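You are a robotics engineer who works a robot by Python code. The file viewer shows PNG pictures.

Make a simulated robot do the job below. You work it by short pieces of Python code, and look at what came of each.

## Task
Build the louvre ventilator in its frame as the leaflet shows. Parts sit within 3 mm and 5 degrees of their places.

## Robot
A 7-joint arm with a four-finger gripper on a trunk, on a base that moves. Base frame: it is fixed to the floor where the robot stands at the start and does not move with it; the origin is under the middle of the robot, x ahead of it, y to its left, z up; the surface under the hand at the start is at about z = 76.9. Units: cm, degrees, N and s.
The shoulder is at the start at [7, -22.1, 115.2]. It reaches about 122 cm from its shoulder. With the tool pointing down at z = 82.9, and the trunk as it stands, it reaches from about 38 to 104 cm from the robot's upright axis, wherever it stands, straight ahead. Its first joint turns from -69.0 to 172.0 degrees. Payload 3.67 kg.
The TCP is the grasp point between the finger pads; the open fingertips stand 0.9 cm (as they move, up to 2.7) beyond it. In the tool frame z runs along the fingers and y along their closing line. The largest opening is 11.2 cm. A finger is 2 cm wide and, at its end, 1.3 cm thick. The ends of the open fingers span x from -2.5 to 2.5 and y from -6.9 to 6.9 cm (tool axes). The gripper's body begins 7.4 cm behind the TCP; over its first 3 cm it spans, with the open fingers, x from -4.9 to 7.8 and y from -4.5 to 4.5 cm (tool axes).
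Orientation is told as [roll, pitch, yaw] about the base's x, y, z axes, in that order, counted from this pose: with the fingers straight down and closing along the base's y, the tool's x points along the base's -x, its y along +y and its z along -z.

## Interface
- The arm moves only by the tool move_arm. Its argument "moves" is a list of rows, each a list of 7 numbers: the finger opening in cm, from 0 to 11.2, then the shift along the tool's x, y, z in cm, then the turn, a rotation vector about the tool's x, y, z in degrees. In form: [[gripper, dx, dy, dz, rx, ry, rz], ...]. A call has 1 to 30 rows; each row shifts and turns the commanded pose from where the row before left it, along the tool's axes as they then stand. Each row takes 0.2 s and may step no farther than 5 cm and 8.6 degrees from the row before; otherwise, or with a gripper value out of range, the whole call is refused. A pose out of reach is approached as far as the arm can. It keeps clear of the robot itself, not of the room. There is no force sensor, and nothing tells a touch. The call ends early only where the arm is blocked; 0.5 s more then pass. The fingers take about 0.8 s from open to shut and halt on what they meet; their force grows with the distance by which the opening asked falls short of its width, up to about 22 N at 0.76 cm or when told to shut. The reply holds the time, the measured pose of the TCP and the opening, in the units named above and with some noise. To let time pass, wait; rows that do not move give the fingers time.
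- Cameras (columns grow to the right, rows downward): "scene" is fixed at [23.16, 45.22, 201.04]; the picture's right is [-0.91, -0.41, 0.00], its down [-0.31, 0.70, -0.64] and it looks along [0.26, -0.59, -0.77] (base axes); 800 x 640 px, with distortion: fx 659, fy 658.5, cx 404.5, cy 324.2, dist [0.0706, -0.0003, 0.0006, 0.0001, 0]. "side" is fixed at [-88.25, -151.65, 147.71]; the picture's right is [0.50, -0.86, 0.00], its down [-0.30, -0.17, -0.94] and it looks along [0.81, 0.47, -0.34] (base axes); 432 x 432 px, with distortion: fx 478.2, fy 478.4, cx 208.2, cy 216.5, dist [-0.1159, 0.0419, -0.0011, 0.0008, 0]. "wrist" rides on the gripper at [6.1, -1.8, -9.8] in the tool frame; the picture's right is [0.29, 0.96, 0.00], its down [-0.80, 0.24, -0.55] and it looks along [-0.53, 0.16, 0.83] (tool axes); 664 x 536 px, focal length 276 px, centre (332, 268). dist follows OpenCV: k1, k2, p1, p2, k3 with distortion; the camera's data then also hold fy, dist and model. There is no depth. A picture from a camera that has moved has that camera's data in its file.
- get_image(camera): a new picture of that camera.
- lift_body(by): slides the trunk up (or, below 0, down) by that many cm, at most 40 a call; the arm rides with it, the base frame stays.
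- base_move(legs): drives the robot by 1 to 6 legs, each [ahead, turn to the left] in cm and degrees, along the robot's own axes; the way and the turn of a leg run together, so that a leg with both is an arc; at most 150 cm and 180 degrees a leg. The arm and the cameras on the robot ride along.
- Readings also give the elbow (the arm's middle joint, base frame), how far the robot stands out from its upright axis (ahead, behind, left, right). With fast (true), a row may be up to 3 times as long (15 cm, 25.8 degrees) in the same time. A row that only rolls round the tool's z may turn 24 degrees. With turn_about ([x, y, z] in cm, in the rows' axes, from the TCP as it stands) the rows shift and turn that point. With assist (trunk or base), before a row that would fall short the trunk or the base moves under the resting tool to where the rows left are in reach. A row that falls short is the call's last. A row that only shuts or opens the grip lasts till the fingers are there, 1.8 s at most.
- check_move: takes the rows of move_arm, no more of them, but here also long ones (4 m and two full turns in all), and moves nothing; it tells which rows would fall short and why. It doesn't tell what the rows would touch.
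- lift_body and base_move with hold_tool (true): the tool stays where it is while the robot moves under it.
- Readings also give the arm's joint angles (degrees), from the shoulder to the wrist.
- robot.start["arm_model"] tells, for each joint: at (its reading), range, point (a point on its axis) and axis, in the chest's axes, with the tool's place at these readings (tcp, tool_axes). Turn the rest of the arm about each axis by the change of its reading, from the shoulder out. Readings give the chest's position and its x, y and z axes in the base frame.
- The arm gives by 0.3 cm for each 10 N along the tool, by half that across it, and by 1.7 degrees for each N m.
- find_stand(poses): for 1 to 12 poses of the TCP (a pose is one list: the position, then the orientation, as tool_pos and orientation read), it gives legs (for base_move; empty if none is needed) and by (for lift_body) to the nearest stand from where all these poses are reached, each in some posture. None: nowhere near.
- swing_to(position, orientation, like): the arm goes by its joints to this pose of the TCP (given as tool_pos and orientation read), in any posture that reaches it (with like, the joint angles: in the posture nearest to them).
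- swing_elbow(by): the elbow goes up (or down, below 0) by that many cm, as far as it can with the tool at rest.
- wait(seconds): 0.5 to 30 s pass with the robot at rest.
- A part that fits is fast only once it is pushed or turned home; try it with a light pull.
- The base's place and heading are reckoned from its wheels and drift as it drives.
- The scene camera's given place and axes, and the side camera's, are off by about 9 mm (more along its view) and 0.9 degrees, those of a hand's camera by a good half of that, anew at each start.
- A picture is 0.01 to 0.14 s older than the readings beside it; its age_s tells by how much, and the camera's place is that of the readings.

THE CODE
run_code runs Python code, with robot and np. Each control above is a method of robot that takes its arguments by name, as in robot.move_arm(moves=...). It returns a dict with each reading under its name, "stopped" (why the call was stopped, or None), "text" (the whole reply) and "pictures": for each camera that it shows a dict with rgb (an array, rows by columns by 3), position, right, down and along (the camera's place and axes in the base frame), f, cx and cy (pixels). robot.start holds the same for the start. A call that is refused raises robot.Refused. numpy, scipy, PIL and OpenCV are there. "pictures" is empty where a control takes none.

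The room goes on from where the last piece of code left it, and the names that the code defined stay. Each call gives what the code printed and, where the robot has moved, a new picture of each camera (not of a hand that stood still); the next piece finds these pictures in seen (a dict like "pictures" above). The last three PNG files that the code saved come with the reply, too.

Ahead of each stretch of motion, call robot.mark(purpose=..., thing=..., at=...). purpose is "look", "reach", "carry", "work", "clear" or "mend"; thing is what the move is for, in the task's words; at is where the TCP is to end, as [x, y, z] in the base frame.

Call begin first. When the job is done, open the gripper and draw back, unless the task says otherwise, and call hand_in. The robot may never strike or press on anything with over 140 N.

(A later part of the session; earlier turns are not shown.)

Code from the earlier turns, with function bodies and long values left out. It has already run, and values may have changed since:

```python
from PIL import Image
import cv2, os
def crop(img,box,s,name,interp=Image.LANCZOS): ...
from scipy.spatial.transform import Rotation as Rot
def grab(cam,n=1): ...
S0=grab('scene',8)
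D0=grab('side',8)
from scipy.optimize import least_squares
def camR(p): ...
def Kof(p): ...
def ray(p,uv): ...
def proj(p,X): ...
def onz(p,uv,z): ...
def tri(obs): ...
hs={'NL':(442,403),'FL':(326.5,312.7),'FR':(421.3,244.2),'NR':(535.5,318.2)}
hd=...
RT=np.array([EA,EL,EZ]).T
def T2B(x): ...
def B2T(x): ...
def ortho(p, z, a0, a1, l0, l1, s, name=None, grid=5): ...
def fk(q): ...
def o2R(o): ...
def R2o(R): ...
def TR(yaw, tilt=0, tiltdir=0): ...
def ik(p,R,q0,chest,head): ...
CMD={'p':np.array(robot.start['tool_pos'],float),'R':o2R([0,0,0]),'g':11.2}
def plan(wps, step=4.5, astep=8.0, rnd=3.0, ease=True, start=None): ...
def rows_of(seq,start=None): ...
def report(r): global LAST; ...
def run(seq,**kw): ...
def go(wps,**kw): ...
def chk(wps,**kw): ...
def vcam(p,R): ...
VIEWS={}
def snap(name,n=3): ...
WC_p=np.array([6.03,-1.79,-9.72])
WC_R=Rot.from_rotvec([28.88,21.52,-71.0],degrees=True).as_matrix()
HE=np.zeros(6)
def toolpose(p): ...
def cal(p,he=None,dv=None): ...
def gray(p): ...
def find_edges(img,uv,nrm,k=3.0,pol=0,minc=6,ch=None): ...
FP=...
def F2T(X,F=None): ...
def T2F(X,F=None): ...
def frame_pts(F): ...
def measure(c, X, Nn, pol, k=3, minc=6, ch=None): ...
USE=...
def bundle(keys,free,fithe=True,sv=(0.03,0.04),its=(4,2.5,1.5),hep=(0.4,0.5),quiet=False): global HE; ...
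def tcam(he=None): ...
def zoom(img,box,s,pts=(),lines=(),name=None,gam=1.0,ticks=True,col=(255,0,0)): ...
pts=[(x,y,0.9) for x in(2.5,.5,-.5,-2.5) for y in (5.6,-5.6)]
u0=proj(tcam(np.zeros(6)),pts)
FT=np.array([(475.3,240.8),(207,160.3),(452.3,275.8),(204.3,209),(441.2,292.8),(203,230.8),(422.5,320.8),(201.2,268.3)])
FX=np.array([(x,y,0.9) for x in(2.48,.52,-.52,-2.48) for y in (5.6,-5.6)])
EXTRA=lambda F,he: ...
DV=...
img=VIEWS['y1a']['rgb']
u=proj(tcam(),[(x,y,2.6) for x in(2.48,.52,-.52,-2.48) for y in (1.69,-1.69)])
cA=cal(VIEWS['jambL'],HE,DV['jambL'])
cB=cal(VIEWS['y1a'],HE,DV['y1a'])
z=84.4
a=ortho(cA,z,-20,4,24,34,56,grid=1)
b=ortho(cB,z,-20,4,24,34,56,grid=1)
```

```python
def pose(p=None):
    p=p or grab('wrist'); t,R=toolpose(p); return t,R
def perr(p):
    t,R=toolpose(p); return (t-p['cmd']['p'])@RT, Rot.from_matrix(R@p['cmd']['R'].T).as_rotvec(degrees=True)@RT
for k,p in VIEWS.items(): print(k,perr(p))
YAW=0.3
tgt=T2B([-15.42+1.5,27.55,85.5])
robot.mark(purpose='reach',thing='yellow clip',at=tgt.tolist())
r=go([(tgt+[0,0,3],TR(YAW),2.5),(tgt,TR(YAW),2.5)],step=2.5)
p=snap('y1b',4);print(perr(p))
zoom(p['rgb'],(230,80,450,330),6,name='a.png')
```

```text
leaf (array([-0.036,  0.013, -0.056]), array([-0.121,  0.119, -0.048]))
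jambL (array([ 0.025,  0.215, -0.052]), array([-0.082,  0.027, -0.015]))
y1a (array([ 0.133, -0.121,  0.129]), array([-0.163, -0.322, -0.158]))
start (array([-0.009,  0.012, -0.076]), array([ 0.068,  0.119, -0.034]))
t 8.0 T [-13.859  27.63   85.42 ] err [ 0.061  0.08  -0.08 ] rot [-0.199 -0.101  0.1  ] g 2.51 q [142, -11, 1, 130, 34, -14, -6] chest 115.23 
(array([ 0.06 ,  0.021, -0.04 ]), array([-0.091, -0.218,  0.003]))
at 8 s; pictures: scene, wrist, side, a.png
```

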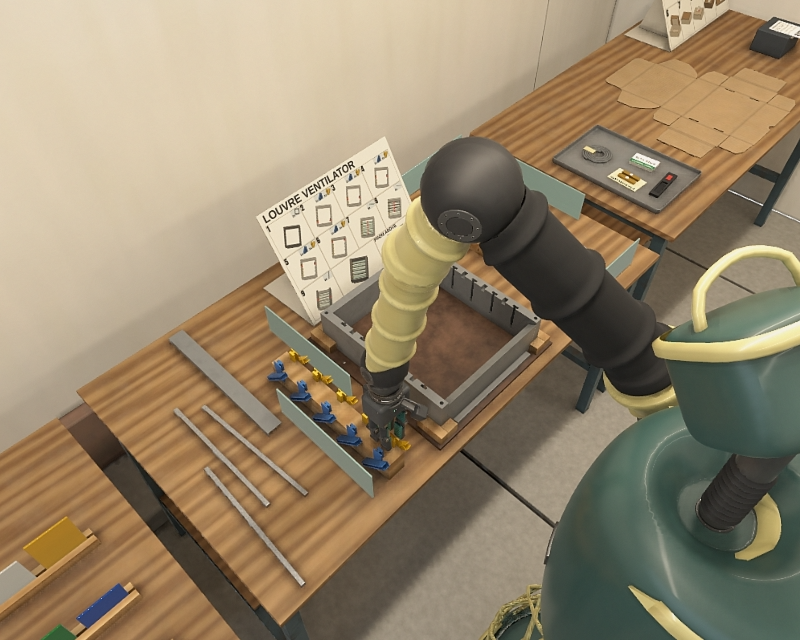

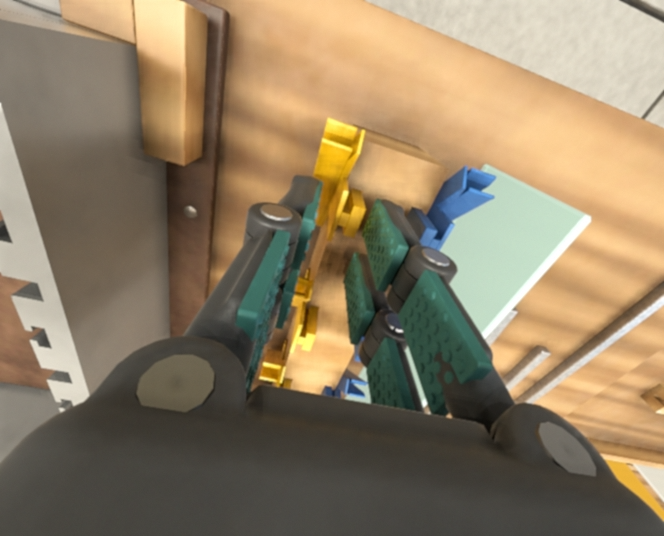

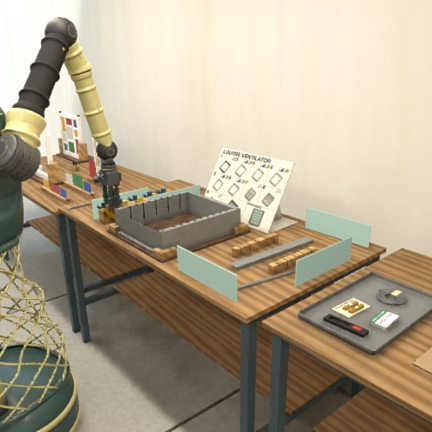

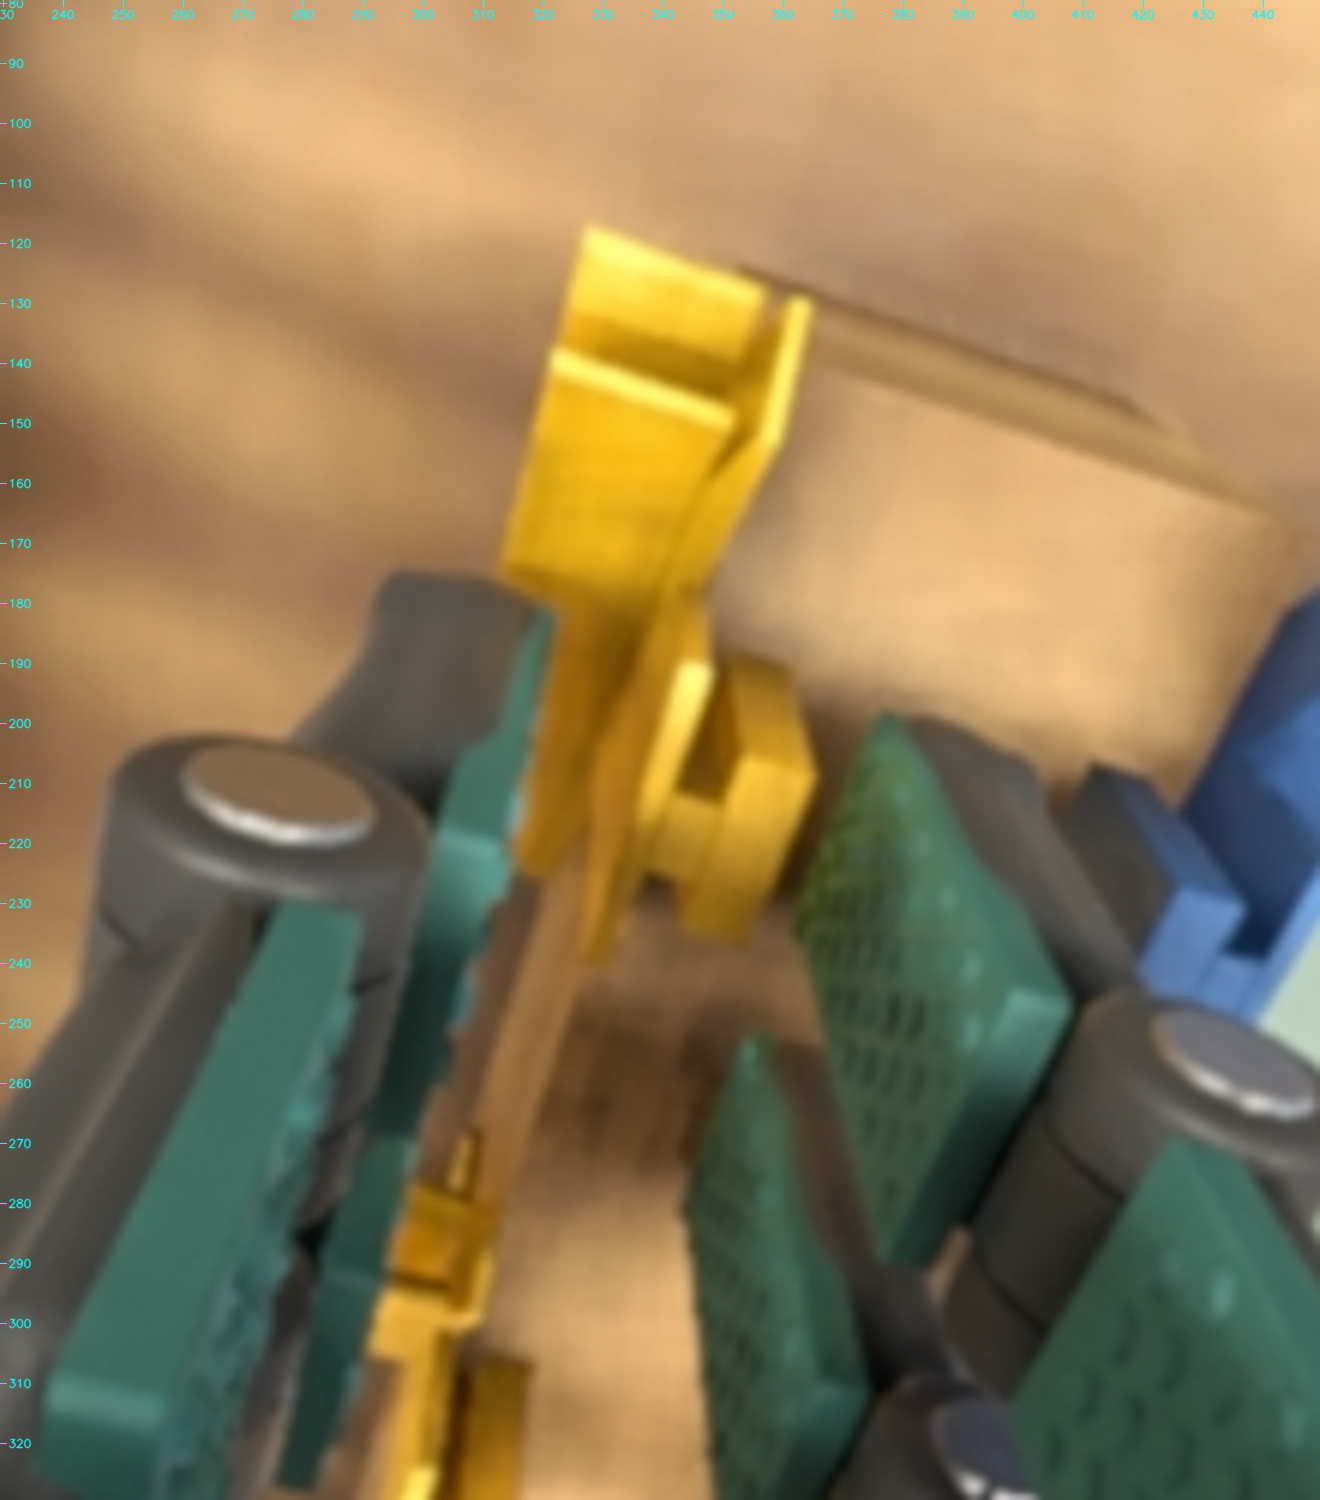

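```python
# clip coords: u along a, v toward the T head (0 = middle of the stem's thickness), z up from the top
CL=dict(pw=1.15,v0=-0.575,v1=-0.36,nw=0.275,v2=0.06,hw=0.69,v3=0.575)
def clip_top(sg):
    c=CL
    o=[(-c['pw'],c['v0']),(c['pw'],c['v0']),(c['pw'],c['v1']),(c['nw'],c['v1']),(c['nw'],c['v2']),(c['hw'],c['v2']),(c['hw'],c['v3']),(-c['hw'],c['v3']),(-c['hw'],c['v2']),(-c['nw'],c['v2']),(-c['nw'],c['v1']),(-c['pw'],c['v1']),(-c['pw'],c['v0'])]
    return np.array([(u,sg*v,0) for u,v in o])
c=cal(VIEWS['y1b'])
top=clip_top(1)+[-15.42,27.55,84.27]
L=[proj(c,T2B(top))]+[proj(c,T2B([top[i],top[i]-[0,0,2.37]])) for i in (7,8,11)]
u=proj(tcam(),[(x,y,2.65) for x in(2.48,.52,-.52,-2.48) for y in (1.255,-1.255)])
zoom(c['rgb'],(300,110,400,260),9,u,L,name='a.png')
cA=cal(VIEWS['jambL'],HE,DV['jambL']);cB=cal(VIEWS['y1a'],HE,DV['y1a'])
for nm,b,d in [('plate near',(334,153.7),(346,190.2)),('head near',(347.7,166.8),(365.7,208.5)),('lowlip free',(321.3,104.7),(327.3,117)),('uplip free',(317,118.7),(321.5,137.7)),('uplip root',(337.5,125),(352,148.5)),('side tip',(345,112.5),(363,129.3)),('head foot',(347,158.5),(361,191))]:
    X,e=tri([(cB,b),(c,d)]);print(nm,B2T(X),e)
```

```text
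plate near [-16.607  27.147  84.181] [array([ 1. , -0.4]), array([-1.6,  0.6])]
head near [-16.154  28.157  84.284] [array([ 1. , -0.5]), array([-1.5,  0.7])]
lowlip free [-18.779  25.708  83.382] [array([ 0.9, -0.7]), array([-1.4,  1. ])]
uplip free [-17.982  25.673  83.01 ] [array([ 1.3, -0.4]), array([-1.9,  0.6])]
uplip root [-18.143  26.867  84.221] [array([ 0.8, -0.7]), array([-1.3,  1.1])]
side tip [-18.839  27.073  83.996] [array([ 0.5, -0.8]), array([-0.9,  1.2])]
head foot [-16.126  28.199  81.881] [array([ 0.5, -0.3]), array([-0.8,  0.4])]
at 8 s; pictures: a.png
```

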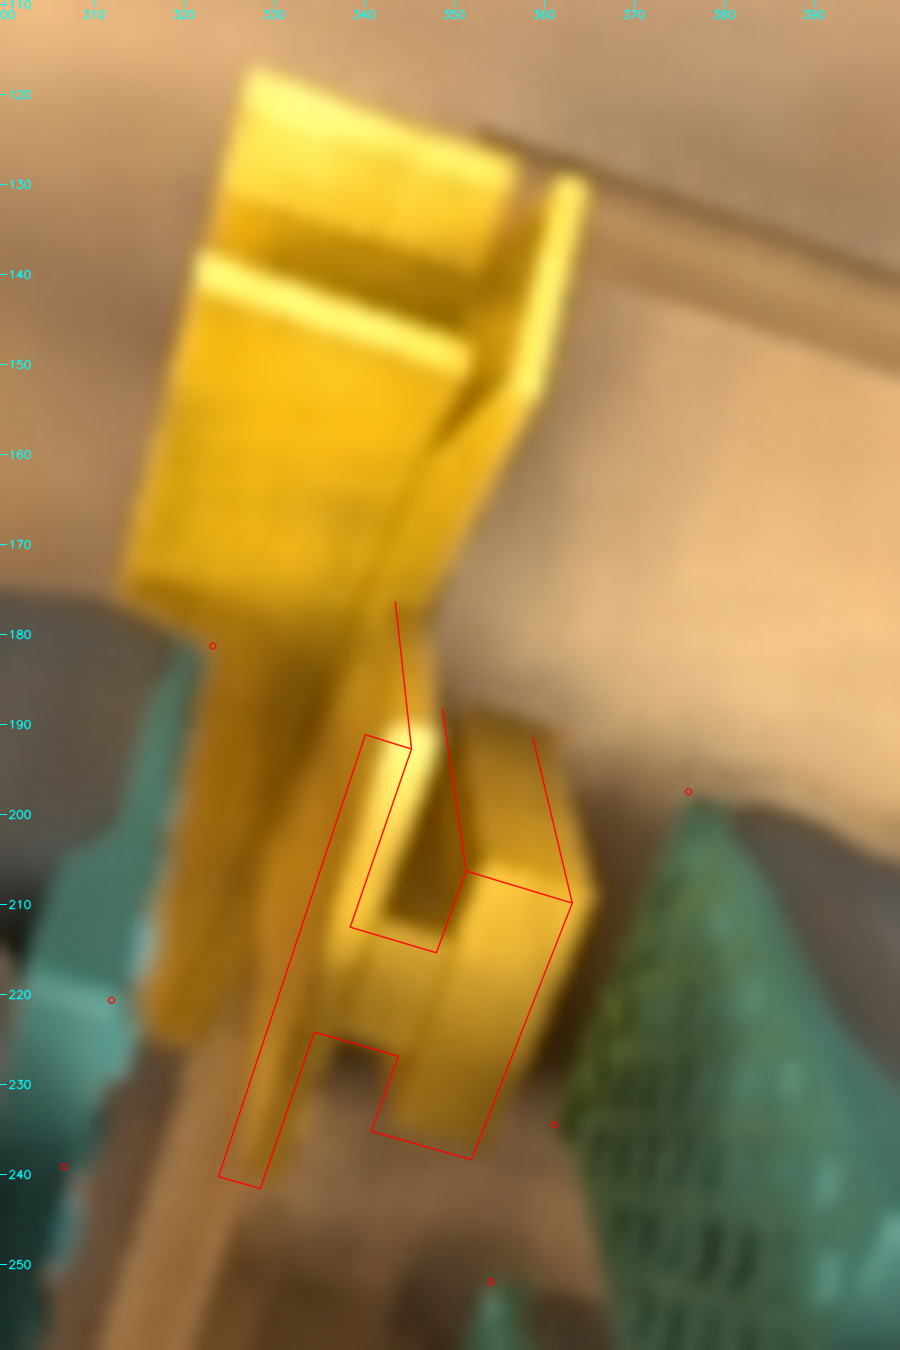

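```python
USE['y1b']=lambda X:(X[:,1]>0)&(X[:,0]<1.5)&(X[:,0]>-13)
keys=['start','jambL','y1a','y1b']
free=['a0','l0','z0','yaw','w','jw','pitch','hw','hd','bw','bd','ha','hl','hr']
DV=bundle(keys,free,its=(4,2.5,1.5),sv=(0.1,0.15))
for k in keys:
    p=VIEWS[k];t,R=toolpose(p);t=t+RT@DV[k][:3];R=Rot.from_rotvec(RT@DV[k][3:],degrees=True).as_matrix()@R
    a,b,_=fk(p['q'])
    print(k,'true-cam',DV[k],'\n   true-cmd',(t-p['cmd']['p'])@RT,Rot.from_matrix(R@p['cmd']['R'].T).as_rotvec(degrees=True)@RT,'\n   true-meas',(t-p['tool_pos'])@RT,Rot.from_matrix(R@o2R(p['ori']).T).as_rotvec(degrees=True)@RT)
```

```text
{'a0': (np.float64(0.297), np.float64(0.075)), 'l0': (np.float64(-0.304), np.float64(0.062)), 'z0': (np.float64(85.929), np.float64(0.078)), 'yaw': (np.float64(0.247), np.float64(0.116)), 'w': (np.float64(14.906), np.float64(0.037)), 'jw': (np.float64(2.041), np.float64(0.008)), 'pitch': (np.float64(6.182), np.float64(0.018)), 'hw': (np.float64(1.421), np.float64(0.012)), 'hd': (np.float64(0.573), np.float64(0.007)), 'bw': (np.float64(1.024), np.float64(0.012)), 'bd': (np.float64(1.299), np.float64(0.008)), 'ha': (np.float64(17.744), np.float64(0.05)), 'hl': (np.float64(1.035), np.float64(0.013)), 'hr': (np.float64(0.375), np.float64(0.009))}
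HE [-0.1   -0.068  0.062  0.353  0.473 -0.169] [0.024 0.037 0.027 0.127 0.094 0.11 ]
start 302 med|e| 0.122 [ 0.028  0.004 -0.     0.07  -0.094  0.03 ]
jambL 165 med|e| 0.107 [-0.074 -0.06   0.047 -0.022 -0.     0.029]
y1a 120 med|e| 0.073 [ 0.018  0.103 -0.075  0.018  0.04  -0.038]
y1b 73 med|e| 0.093 [ 0.028 -0.047  0.029 -0.059  0.134  0.004]
start true-cam [ 0.028  0.004 -0.     0.07  -0.094  0.03 ] 
   true-cmd [ 0.019  0.015 -0.076] [ 0.137  0.025 -0.004] 
   true-meas [ 0.019  0.015 -0.076] [ 0.044 -0.01  -0.004]
jambL true-cam [-0.074 -0.06   0.047 -0.022 -0.     0.029] 
   true-cmd [-0.049  0.156 -0.005] [-0.103  0.027  0.014] 
   true-meas [-0.053  0.014  0.105] [0.095 0.027 0.042]
y1a true-cam [ 0.018  0.103 -0.075  0.018  0.04  -0.038] 
   true-cmd [ 0.151 -0.017  0.054] [-0.145 -0.282 -0.196] 
   true-meas [ 0.011  0.001 -0.056] [ 0.055 -0.083  0.005]
y1b true-cam [ 0.028 -0.047  0.029 -0.059  0.134  0.004] 
   true-cmd [ 0.088 -0.026 -0.011] [-0.149 -0.084  0.007] 
   true-meas [ 0.027 -0.106  0.069] [ 0.05   0.017 -0.093]
at 8 s; pictures: none, as the robot has not moved
```

```python
def grip(g,shift=(0,0,0),n=1):
    seq=[]
    if np.any(shift): seq.append((CMD['p']+RT@np.array(shift,float),CMD['R'],(CMD['g']+g)/2 if g<CMD['g'] else g))
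    p_=seq[-1][0] if seq else CMD['p']
    seq+=[(p_,CMD['R'],g)]*n
    return run(seq)
r=grip(0.2,(0,0.08,0))
p=snap('y1c',4);print(perr(p))
zoom(p['rgb'],(250,90,430,330),6,name='a.png')
```

```text
t 9.5 T [-13.801  27.704  85.59 ] err [0.119 0.074 0.09 ] rot [-0.099 -0.201  0.1  ] g 1.14 q [142, -11, 1, 130, 34, -14, -6] chest 115.28 
(array([-0.064,  0.115, -0.005]), array([ 0.014, -0.137,  0.047]))
at 10 s; pictures: scene, wrist, side, a.png
```

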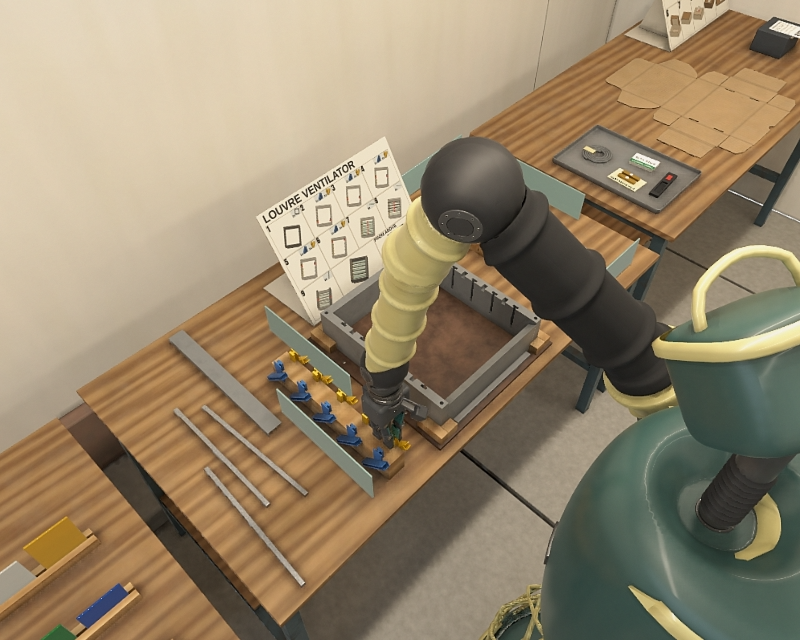

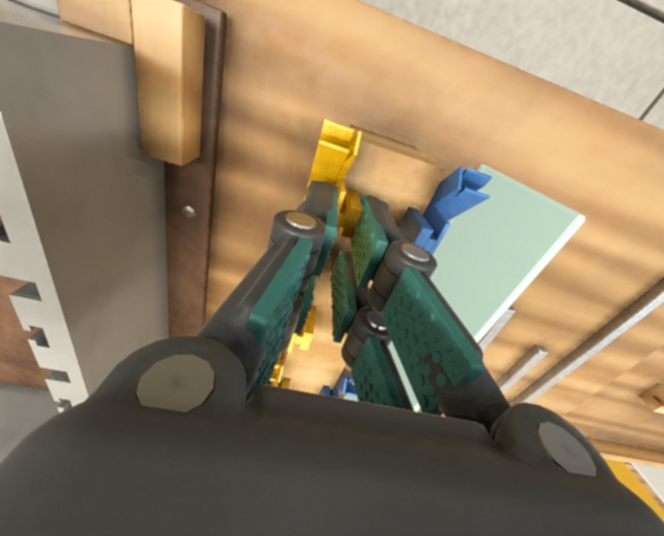

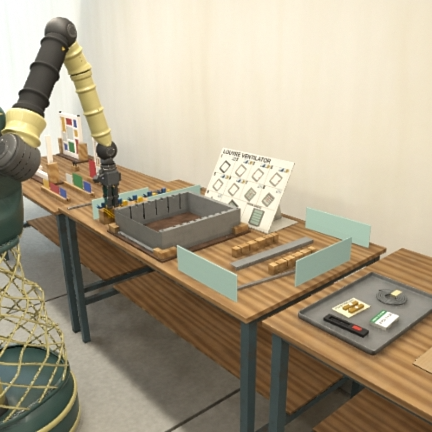

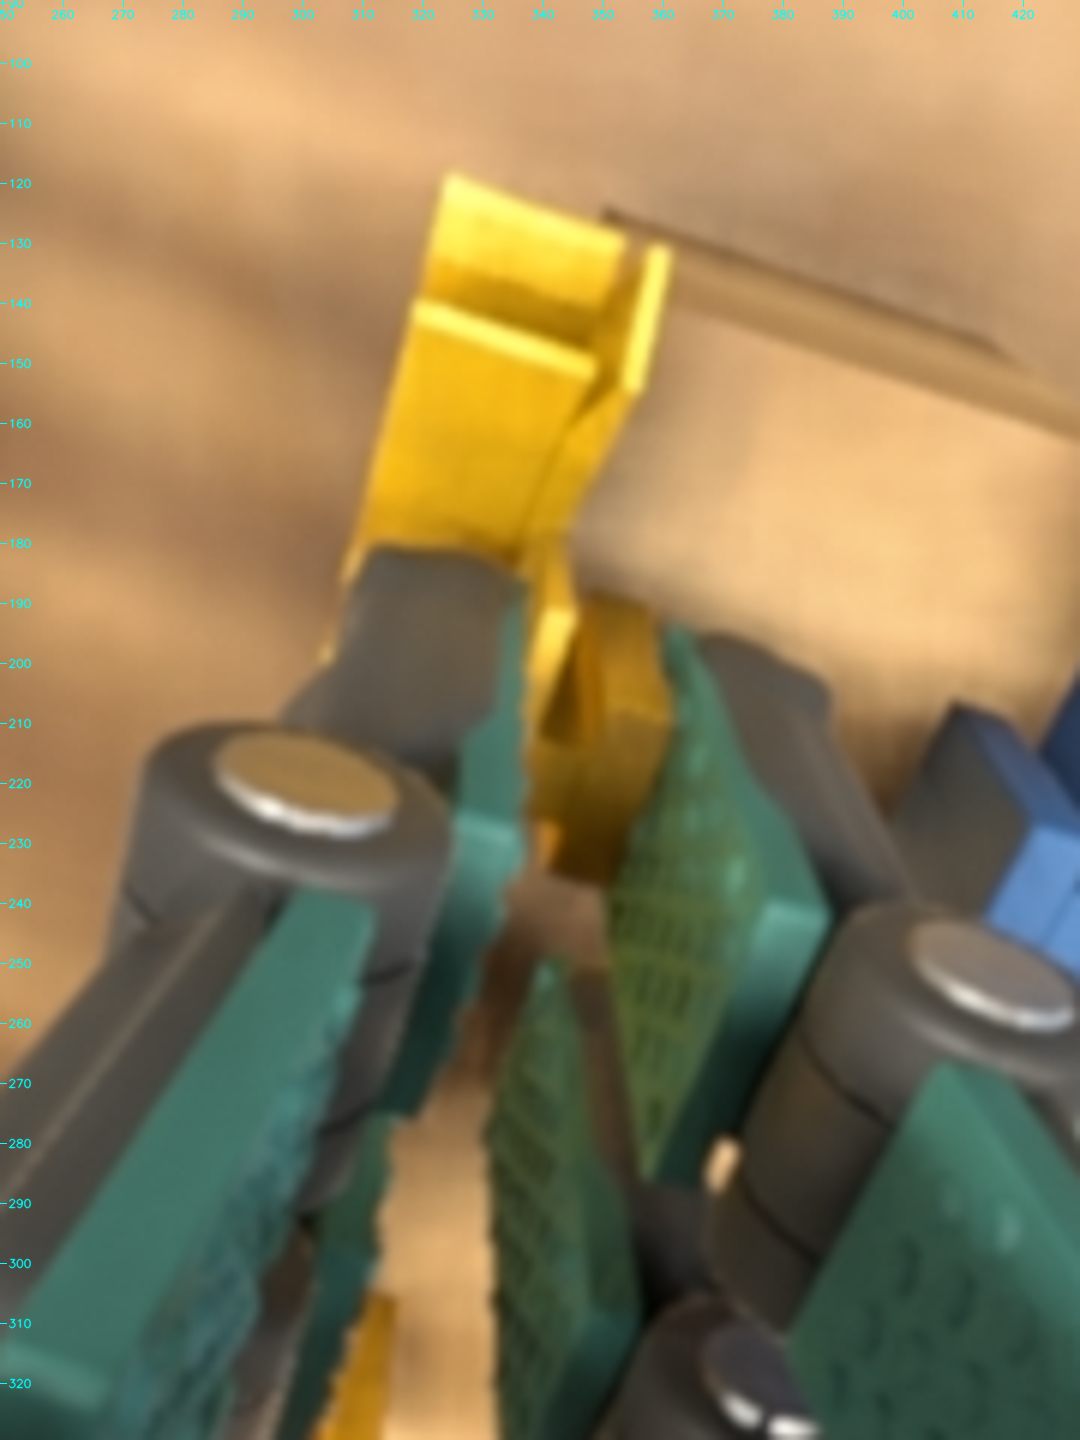

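```python
robot.mark(purpose='carry',thing='yellow clip',at=T2B([-10.6,15,89]).tolist())
r=go([(CMD['p']+[0,0,7],CMD['R'],0.2)],step=2.0)
p=snap('y1d',4);print(perr(p))
zoom(p['rgb'],(290,100,400,250),9,name='a.png')
S=grab('scene',3);D=grab('side',3)
zoom(S['rgb'],(340,380,440,490),10,name='b.png')
zoom(D['rgb'],(80,160,150,230),12,name='c.png')
```

```text
t 10.9 T [-13.926  27.755  92.69 ] err [-0.006  0.125  0.19 ] rot [-0.199 -0.201  0.1  ] g 1.14 q [151, -13, 0, 131, 32, -23, -4] chest 115.27 
(array([-0.115, -0.125,  0.172]), array([-0.133, -0.248,  0.158]))
at 11 s; pictures: scene, wrist, side, a.png, b.png, c.png
```

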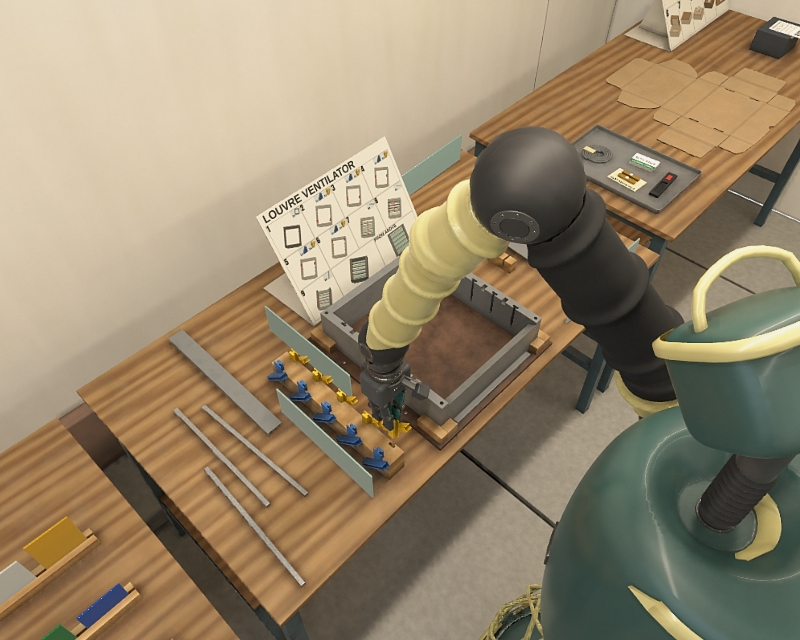

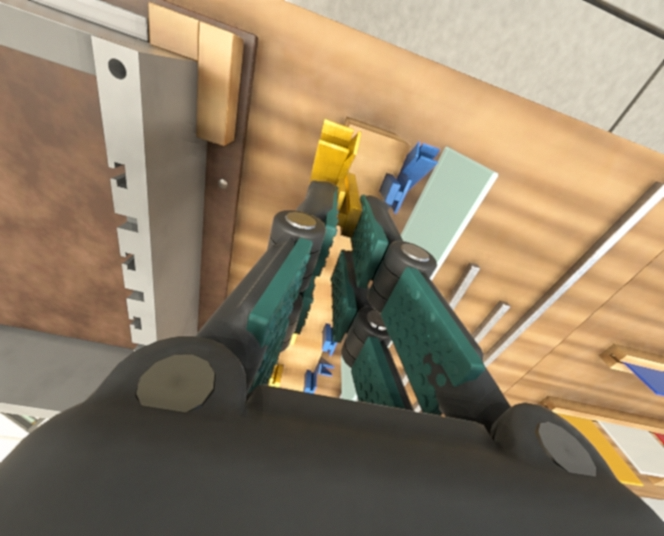

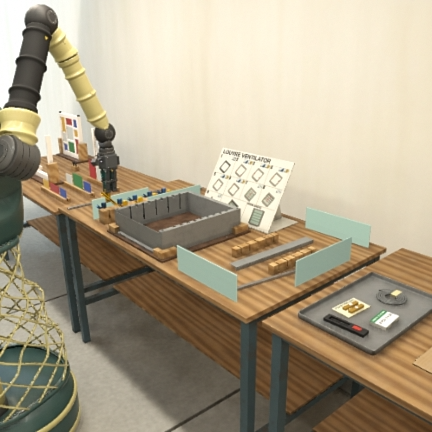

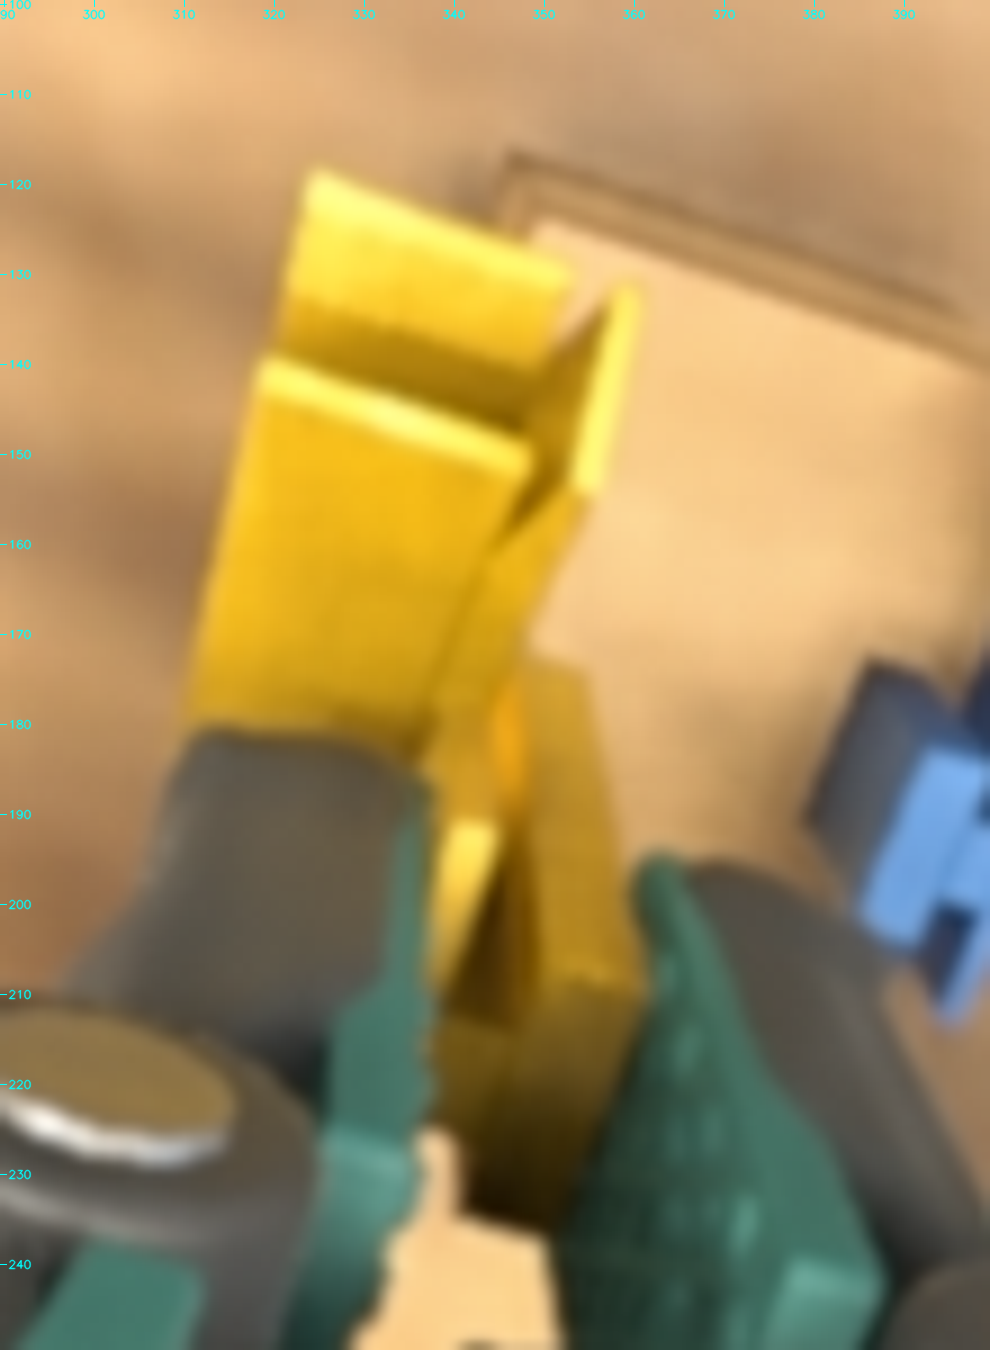

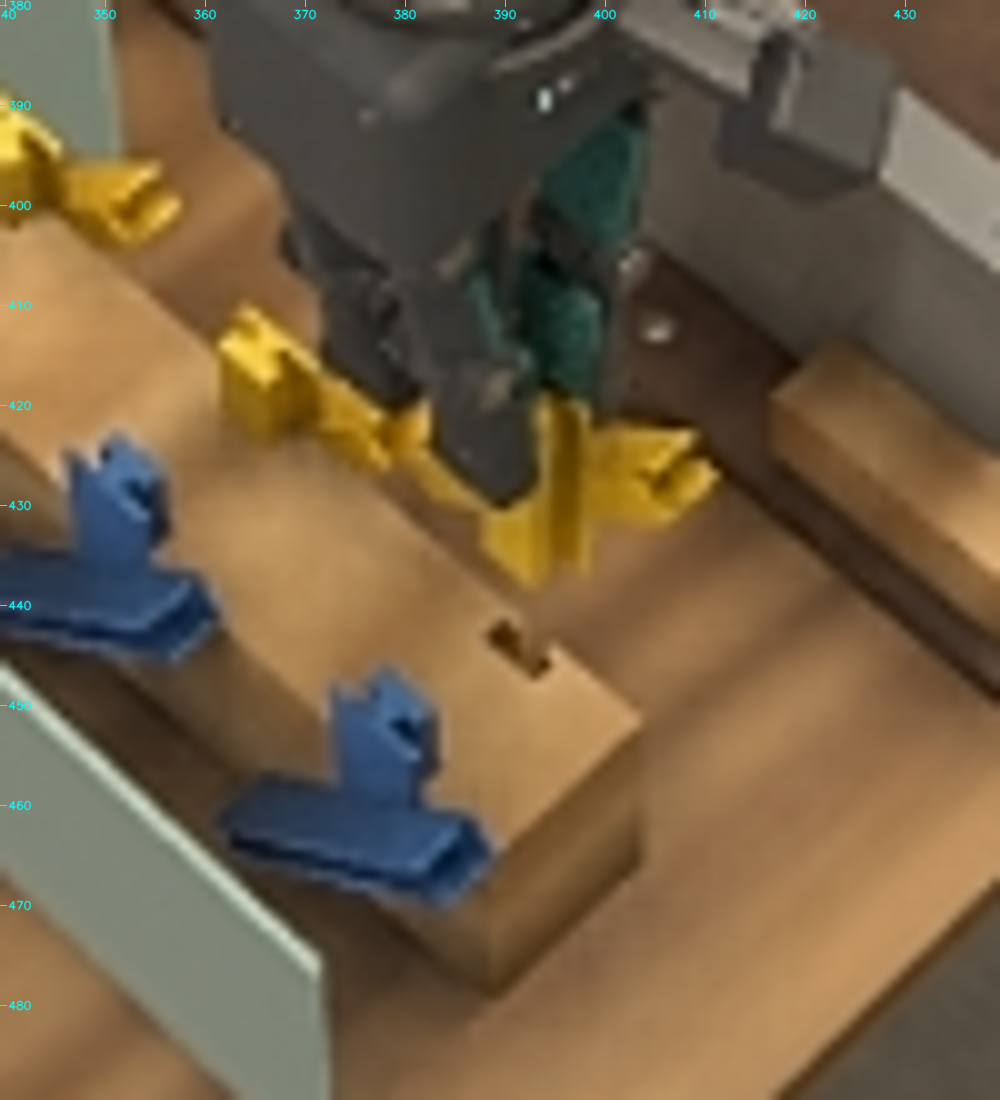

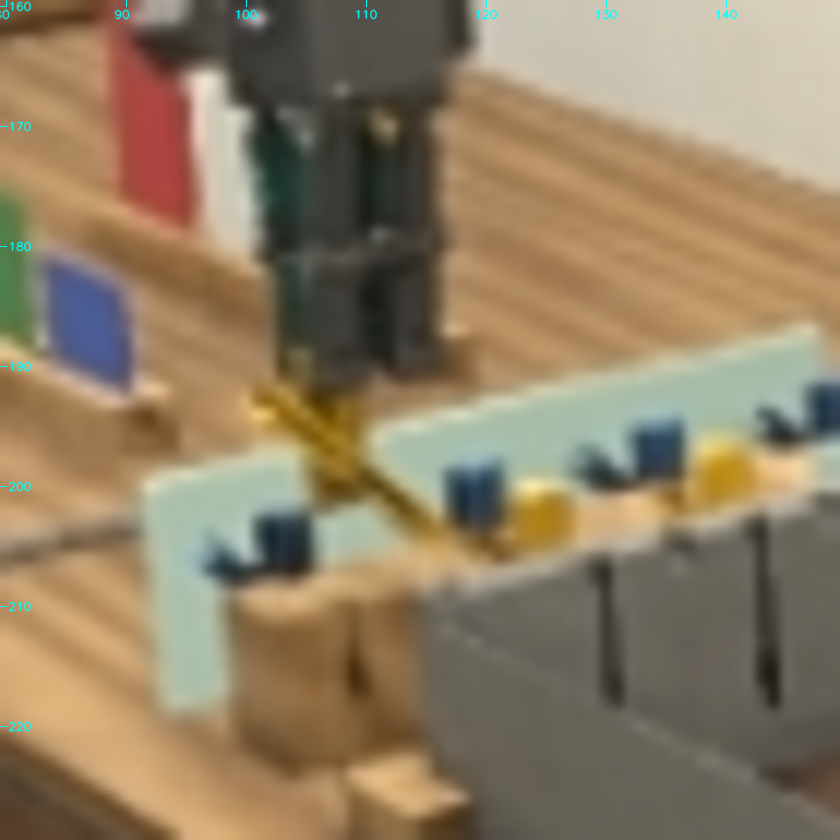

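```python
tc=tcam()
def clip_tool(X,h):
    # clip coords (a,l,z as on the table, origin top middle) -> tool frame; h = x,y,z of the top middle, tilt about l, tilt about a, yaw
    X=np.array(X,float)@Rot.from_euler('yxz',h[3:6],degrees=True).as_matrix().T
    return X*[-1,1,-1]+h[:3]
def onplane_t(uv,ax,val):
    d=ray(tc,uv); t=(val-tc['position'][ax])/d[:,ax]; return tc['position']+d*t[:,None]
print('top near outer',onplane_t([(361.8,209.7),(350.5,206.3)],2,1.23))
print('foot at x=2.25',onplane_t([(354.7,173.7),(347,171.5)],0,2.25))
for z in (6.2,6.5,6.8): print(z,onplane_t([(354.7,173.7),(347,171.5)],2,z))
def clip_lines(sg,h,Ln):
    top=clip_top(sg);bot=top-[0,0,Ln]
    return [proj(tc,clip_tool(top,h)),proj(tc,clip_tool(bot[[6,7,8,9,10,11,12]],h))]+[proj(tc,clip_tool([top[i],bot[i]],h)) for i in (7,8,11,12)]
h=np.array([1.55,0,1.23,0,0,0])
a=zoom(VIEWS['y1d']['rgb'],(325,160,375,245),14,(),clip_lines(1,h,5.2))
b=zoom(VIEWS['y1d']['rgb'],(325,160,375,245),14)
Image.fromarray(np.hstack([a,b])).save('a.png')
```

```text
top near outer [[2.226 0.533 1.23 ]
 [2.228 0.037 1.23 ]]
foot at x=2.25 [[2.25  0.612 6.932]
 [2.25  0.133 6.874]]
6.2 [[2.412 0.503 6.2  ]
 [2.4   0.051 6.2  ]]
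6.5 [[2.346 0.548 6.5  ]
 [2.333 0.087 6.5  ]]
6.8 [[2.279 0.593 6.8  ]
 [2.267 0.124 6.8  ]]
at 11 s; pictures: a.png
```

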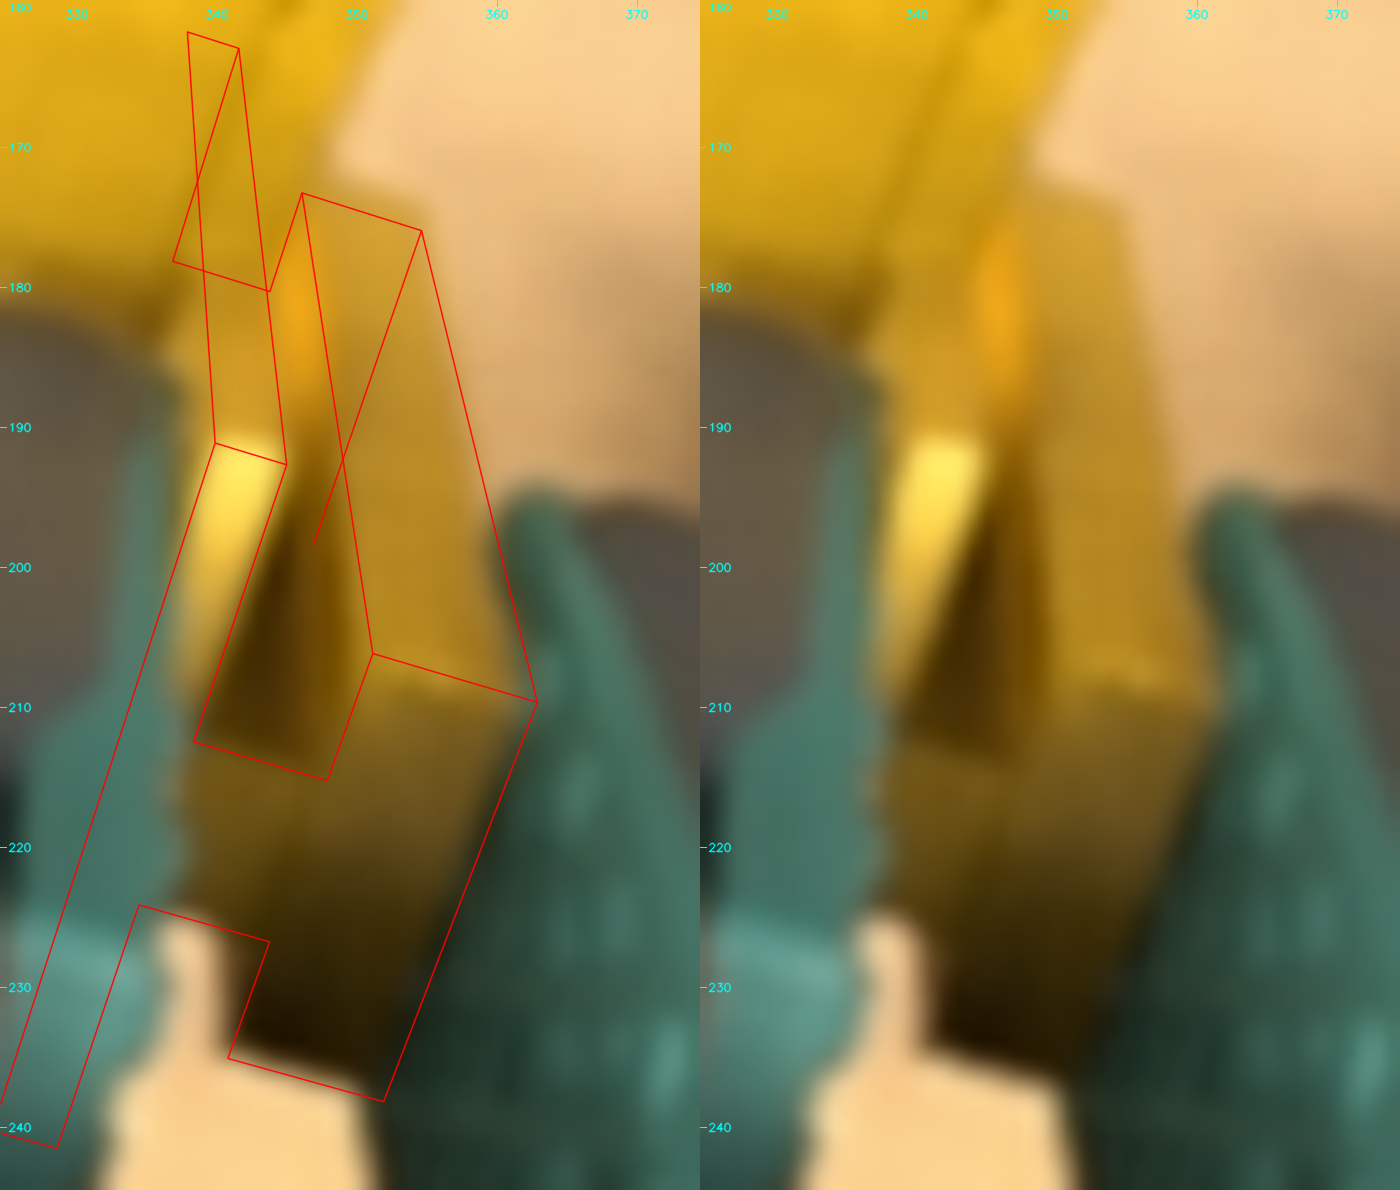

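```python
def adj(p,d):
    M=camR(p)@Rot.from_rotvec(d[3:],degrees=True).as_matrix().T
    q=dict(p);q.update(position=p['position']+d[:3],right=M[0],down=M[1],along=M[2]);return q
hF={'NL':(-1,1),'FL':(1,1),'FR':(1,-1),'NR':(-1,-1)}
def holeB(k): return T2B(F2T([hF[k][0]*FP['ha'],hF[k][1]*(FP['w']+FP['hl']),0]))
def calfix(p,hp,edges=True):
    f=lambda d:np.r_[np.concatenate([proj(adj(p,d),holeB(k))[0]-hp[k] for k in hp])/.7,d[:3]/1.0,d[3:]/.7]
    d=least_squares(f,np.zeros(6)).x
    if edges:
        Xf,Nf,Po=frame_pts(FP);X=T2B(F2T(Xf))
        for kk in (2,1.2):
            uv,n,ok=measure(adj(p,d),X,Nf@RT.T,Po,kk,4)
            g=lambda d:np.r_[((proj(adj(p,d),X[ok])-uv[ok])*n[ok]).sum(1)/1.0,d[:3]/1.0,d[3:]/.7]
            s=least_squares(g,d,loss='soft_l1',f_scale=.3);d=s.x
        print(ok.sum(),np.median(np.abs(s.fun)))
    return d
dS=calfix(S0,hs);dD=calfix(D0,{k:np.array(v)-.5 for k,v in hd.items()},False);print(dS,dD)
SC=adj(S0,dS);DC=adj(D0,dD)
L=[]
for i in range(-2,3):
    L.append(proj(SC,T2B(F2T([[i*FP['pitch']+1,-FP['w'],-5.7],[i*FP['pitch']+2,-FP['w'],-5.7]]))))
L.append(proj(SC,T2B(F2T([[16.85,-FP['w'],0],[16.85,-FP['w'],-8.3],[-10,-FP['w'],-8.3]]))))
zoom(SC['rgb'],(410,235,545,345),10,proj(SC,[holeB(k) for k in hF]),L,name='a.png')
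L=[proj(DC,T2B(F2T([[i*FP['pitch']+1,FP['w'],-5.7],[i*FP['pitch']+2,FP['w'],-5.7]]))) for i in range(-2,3)]
cD=adj(D,dD)
t,R=toolpose(VIEWS['y1d'])
top=clip_top(1)
for dz in (0,5.7): L.append(proj(cD,t+clip_tool(top-[0,0,dz],h)@R.T))
L.append(proj(cD,T2B([[-17,27.3,81.9],[-14,27.3,81.9]])));L.append(proj(cD,T2B([[-15,27.3,84.27-5.7],[-14,27.3,84.27-5.7]])))
zoom(D['rgb'],(90,175,190,230),14,proj(DC,[holeB(k) for k in hF]),L,name='b.png')
c=cal(VIEWS['jambL'],HE,DV['jambL'])
L=[proj(c,T2B(F2T([[-FP['pitch']+s*.33,FP['w'],0],[-FP['pitch']+s*.33,FP['w'],-5.7]]))) for s in (1,-1)]+[proj(c,T2B(F2T([[s*.33,FP['w'],0],[s*.33,FP['w'],-5.7]]))) for s in (1,-1)]
zoom(c['rgb'],(340,50,430,200),9,(),L,name='c.png')
```

```text
439 0.07555255243598794
[ 0.302 -1.21  -1.384 -0.126 -0.323  0.06 ] [ 0.173  0.716 -0.273  0.666  0.344  0.294]
at 11 s; pictures: a.png, b.png, c.png
```

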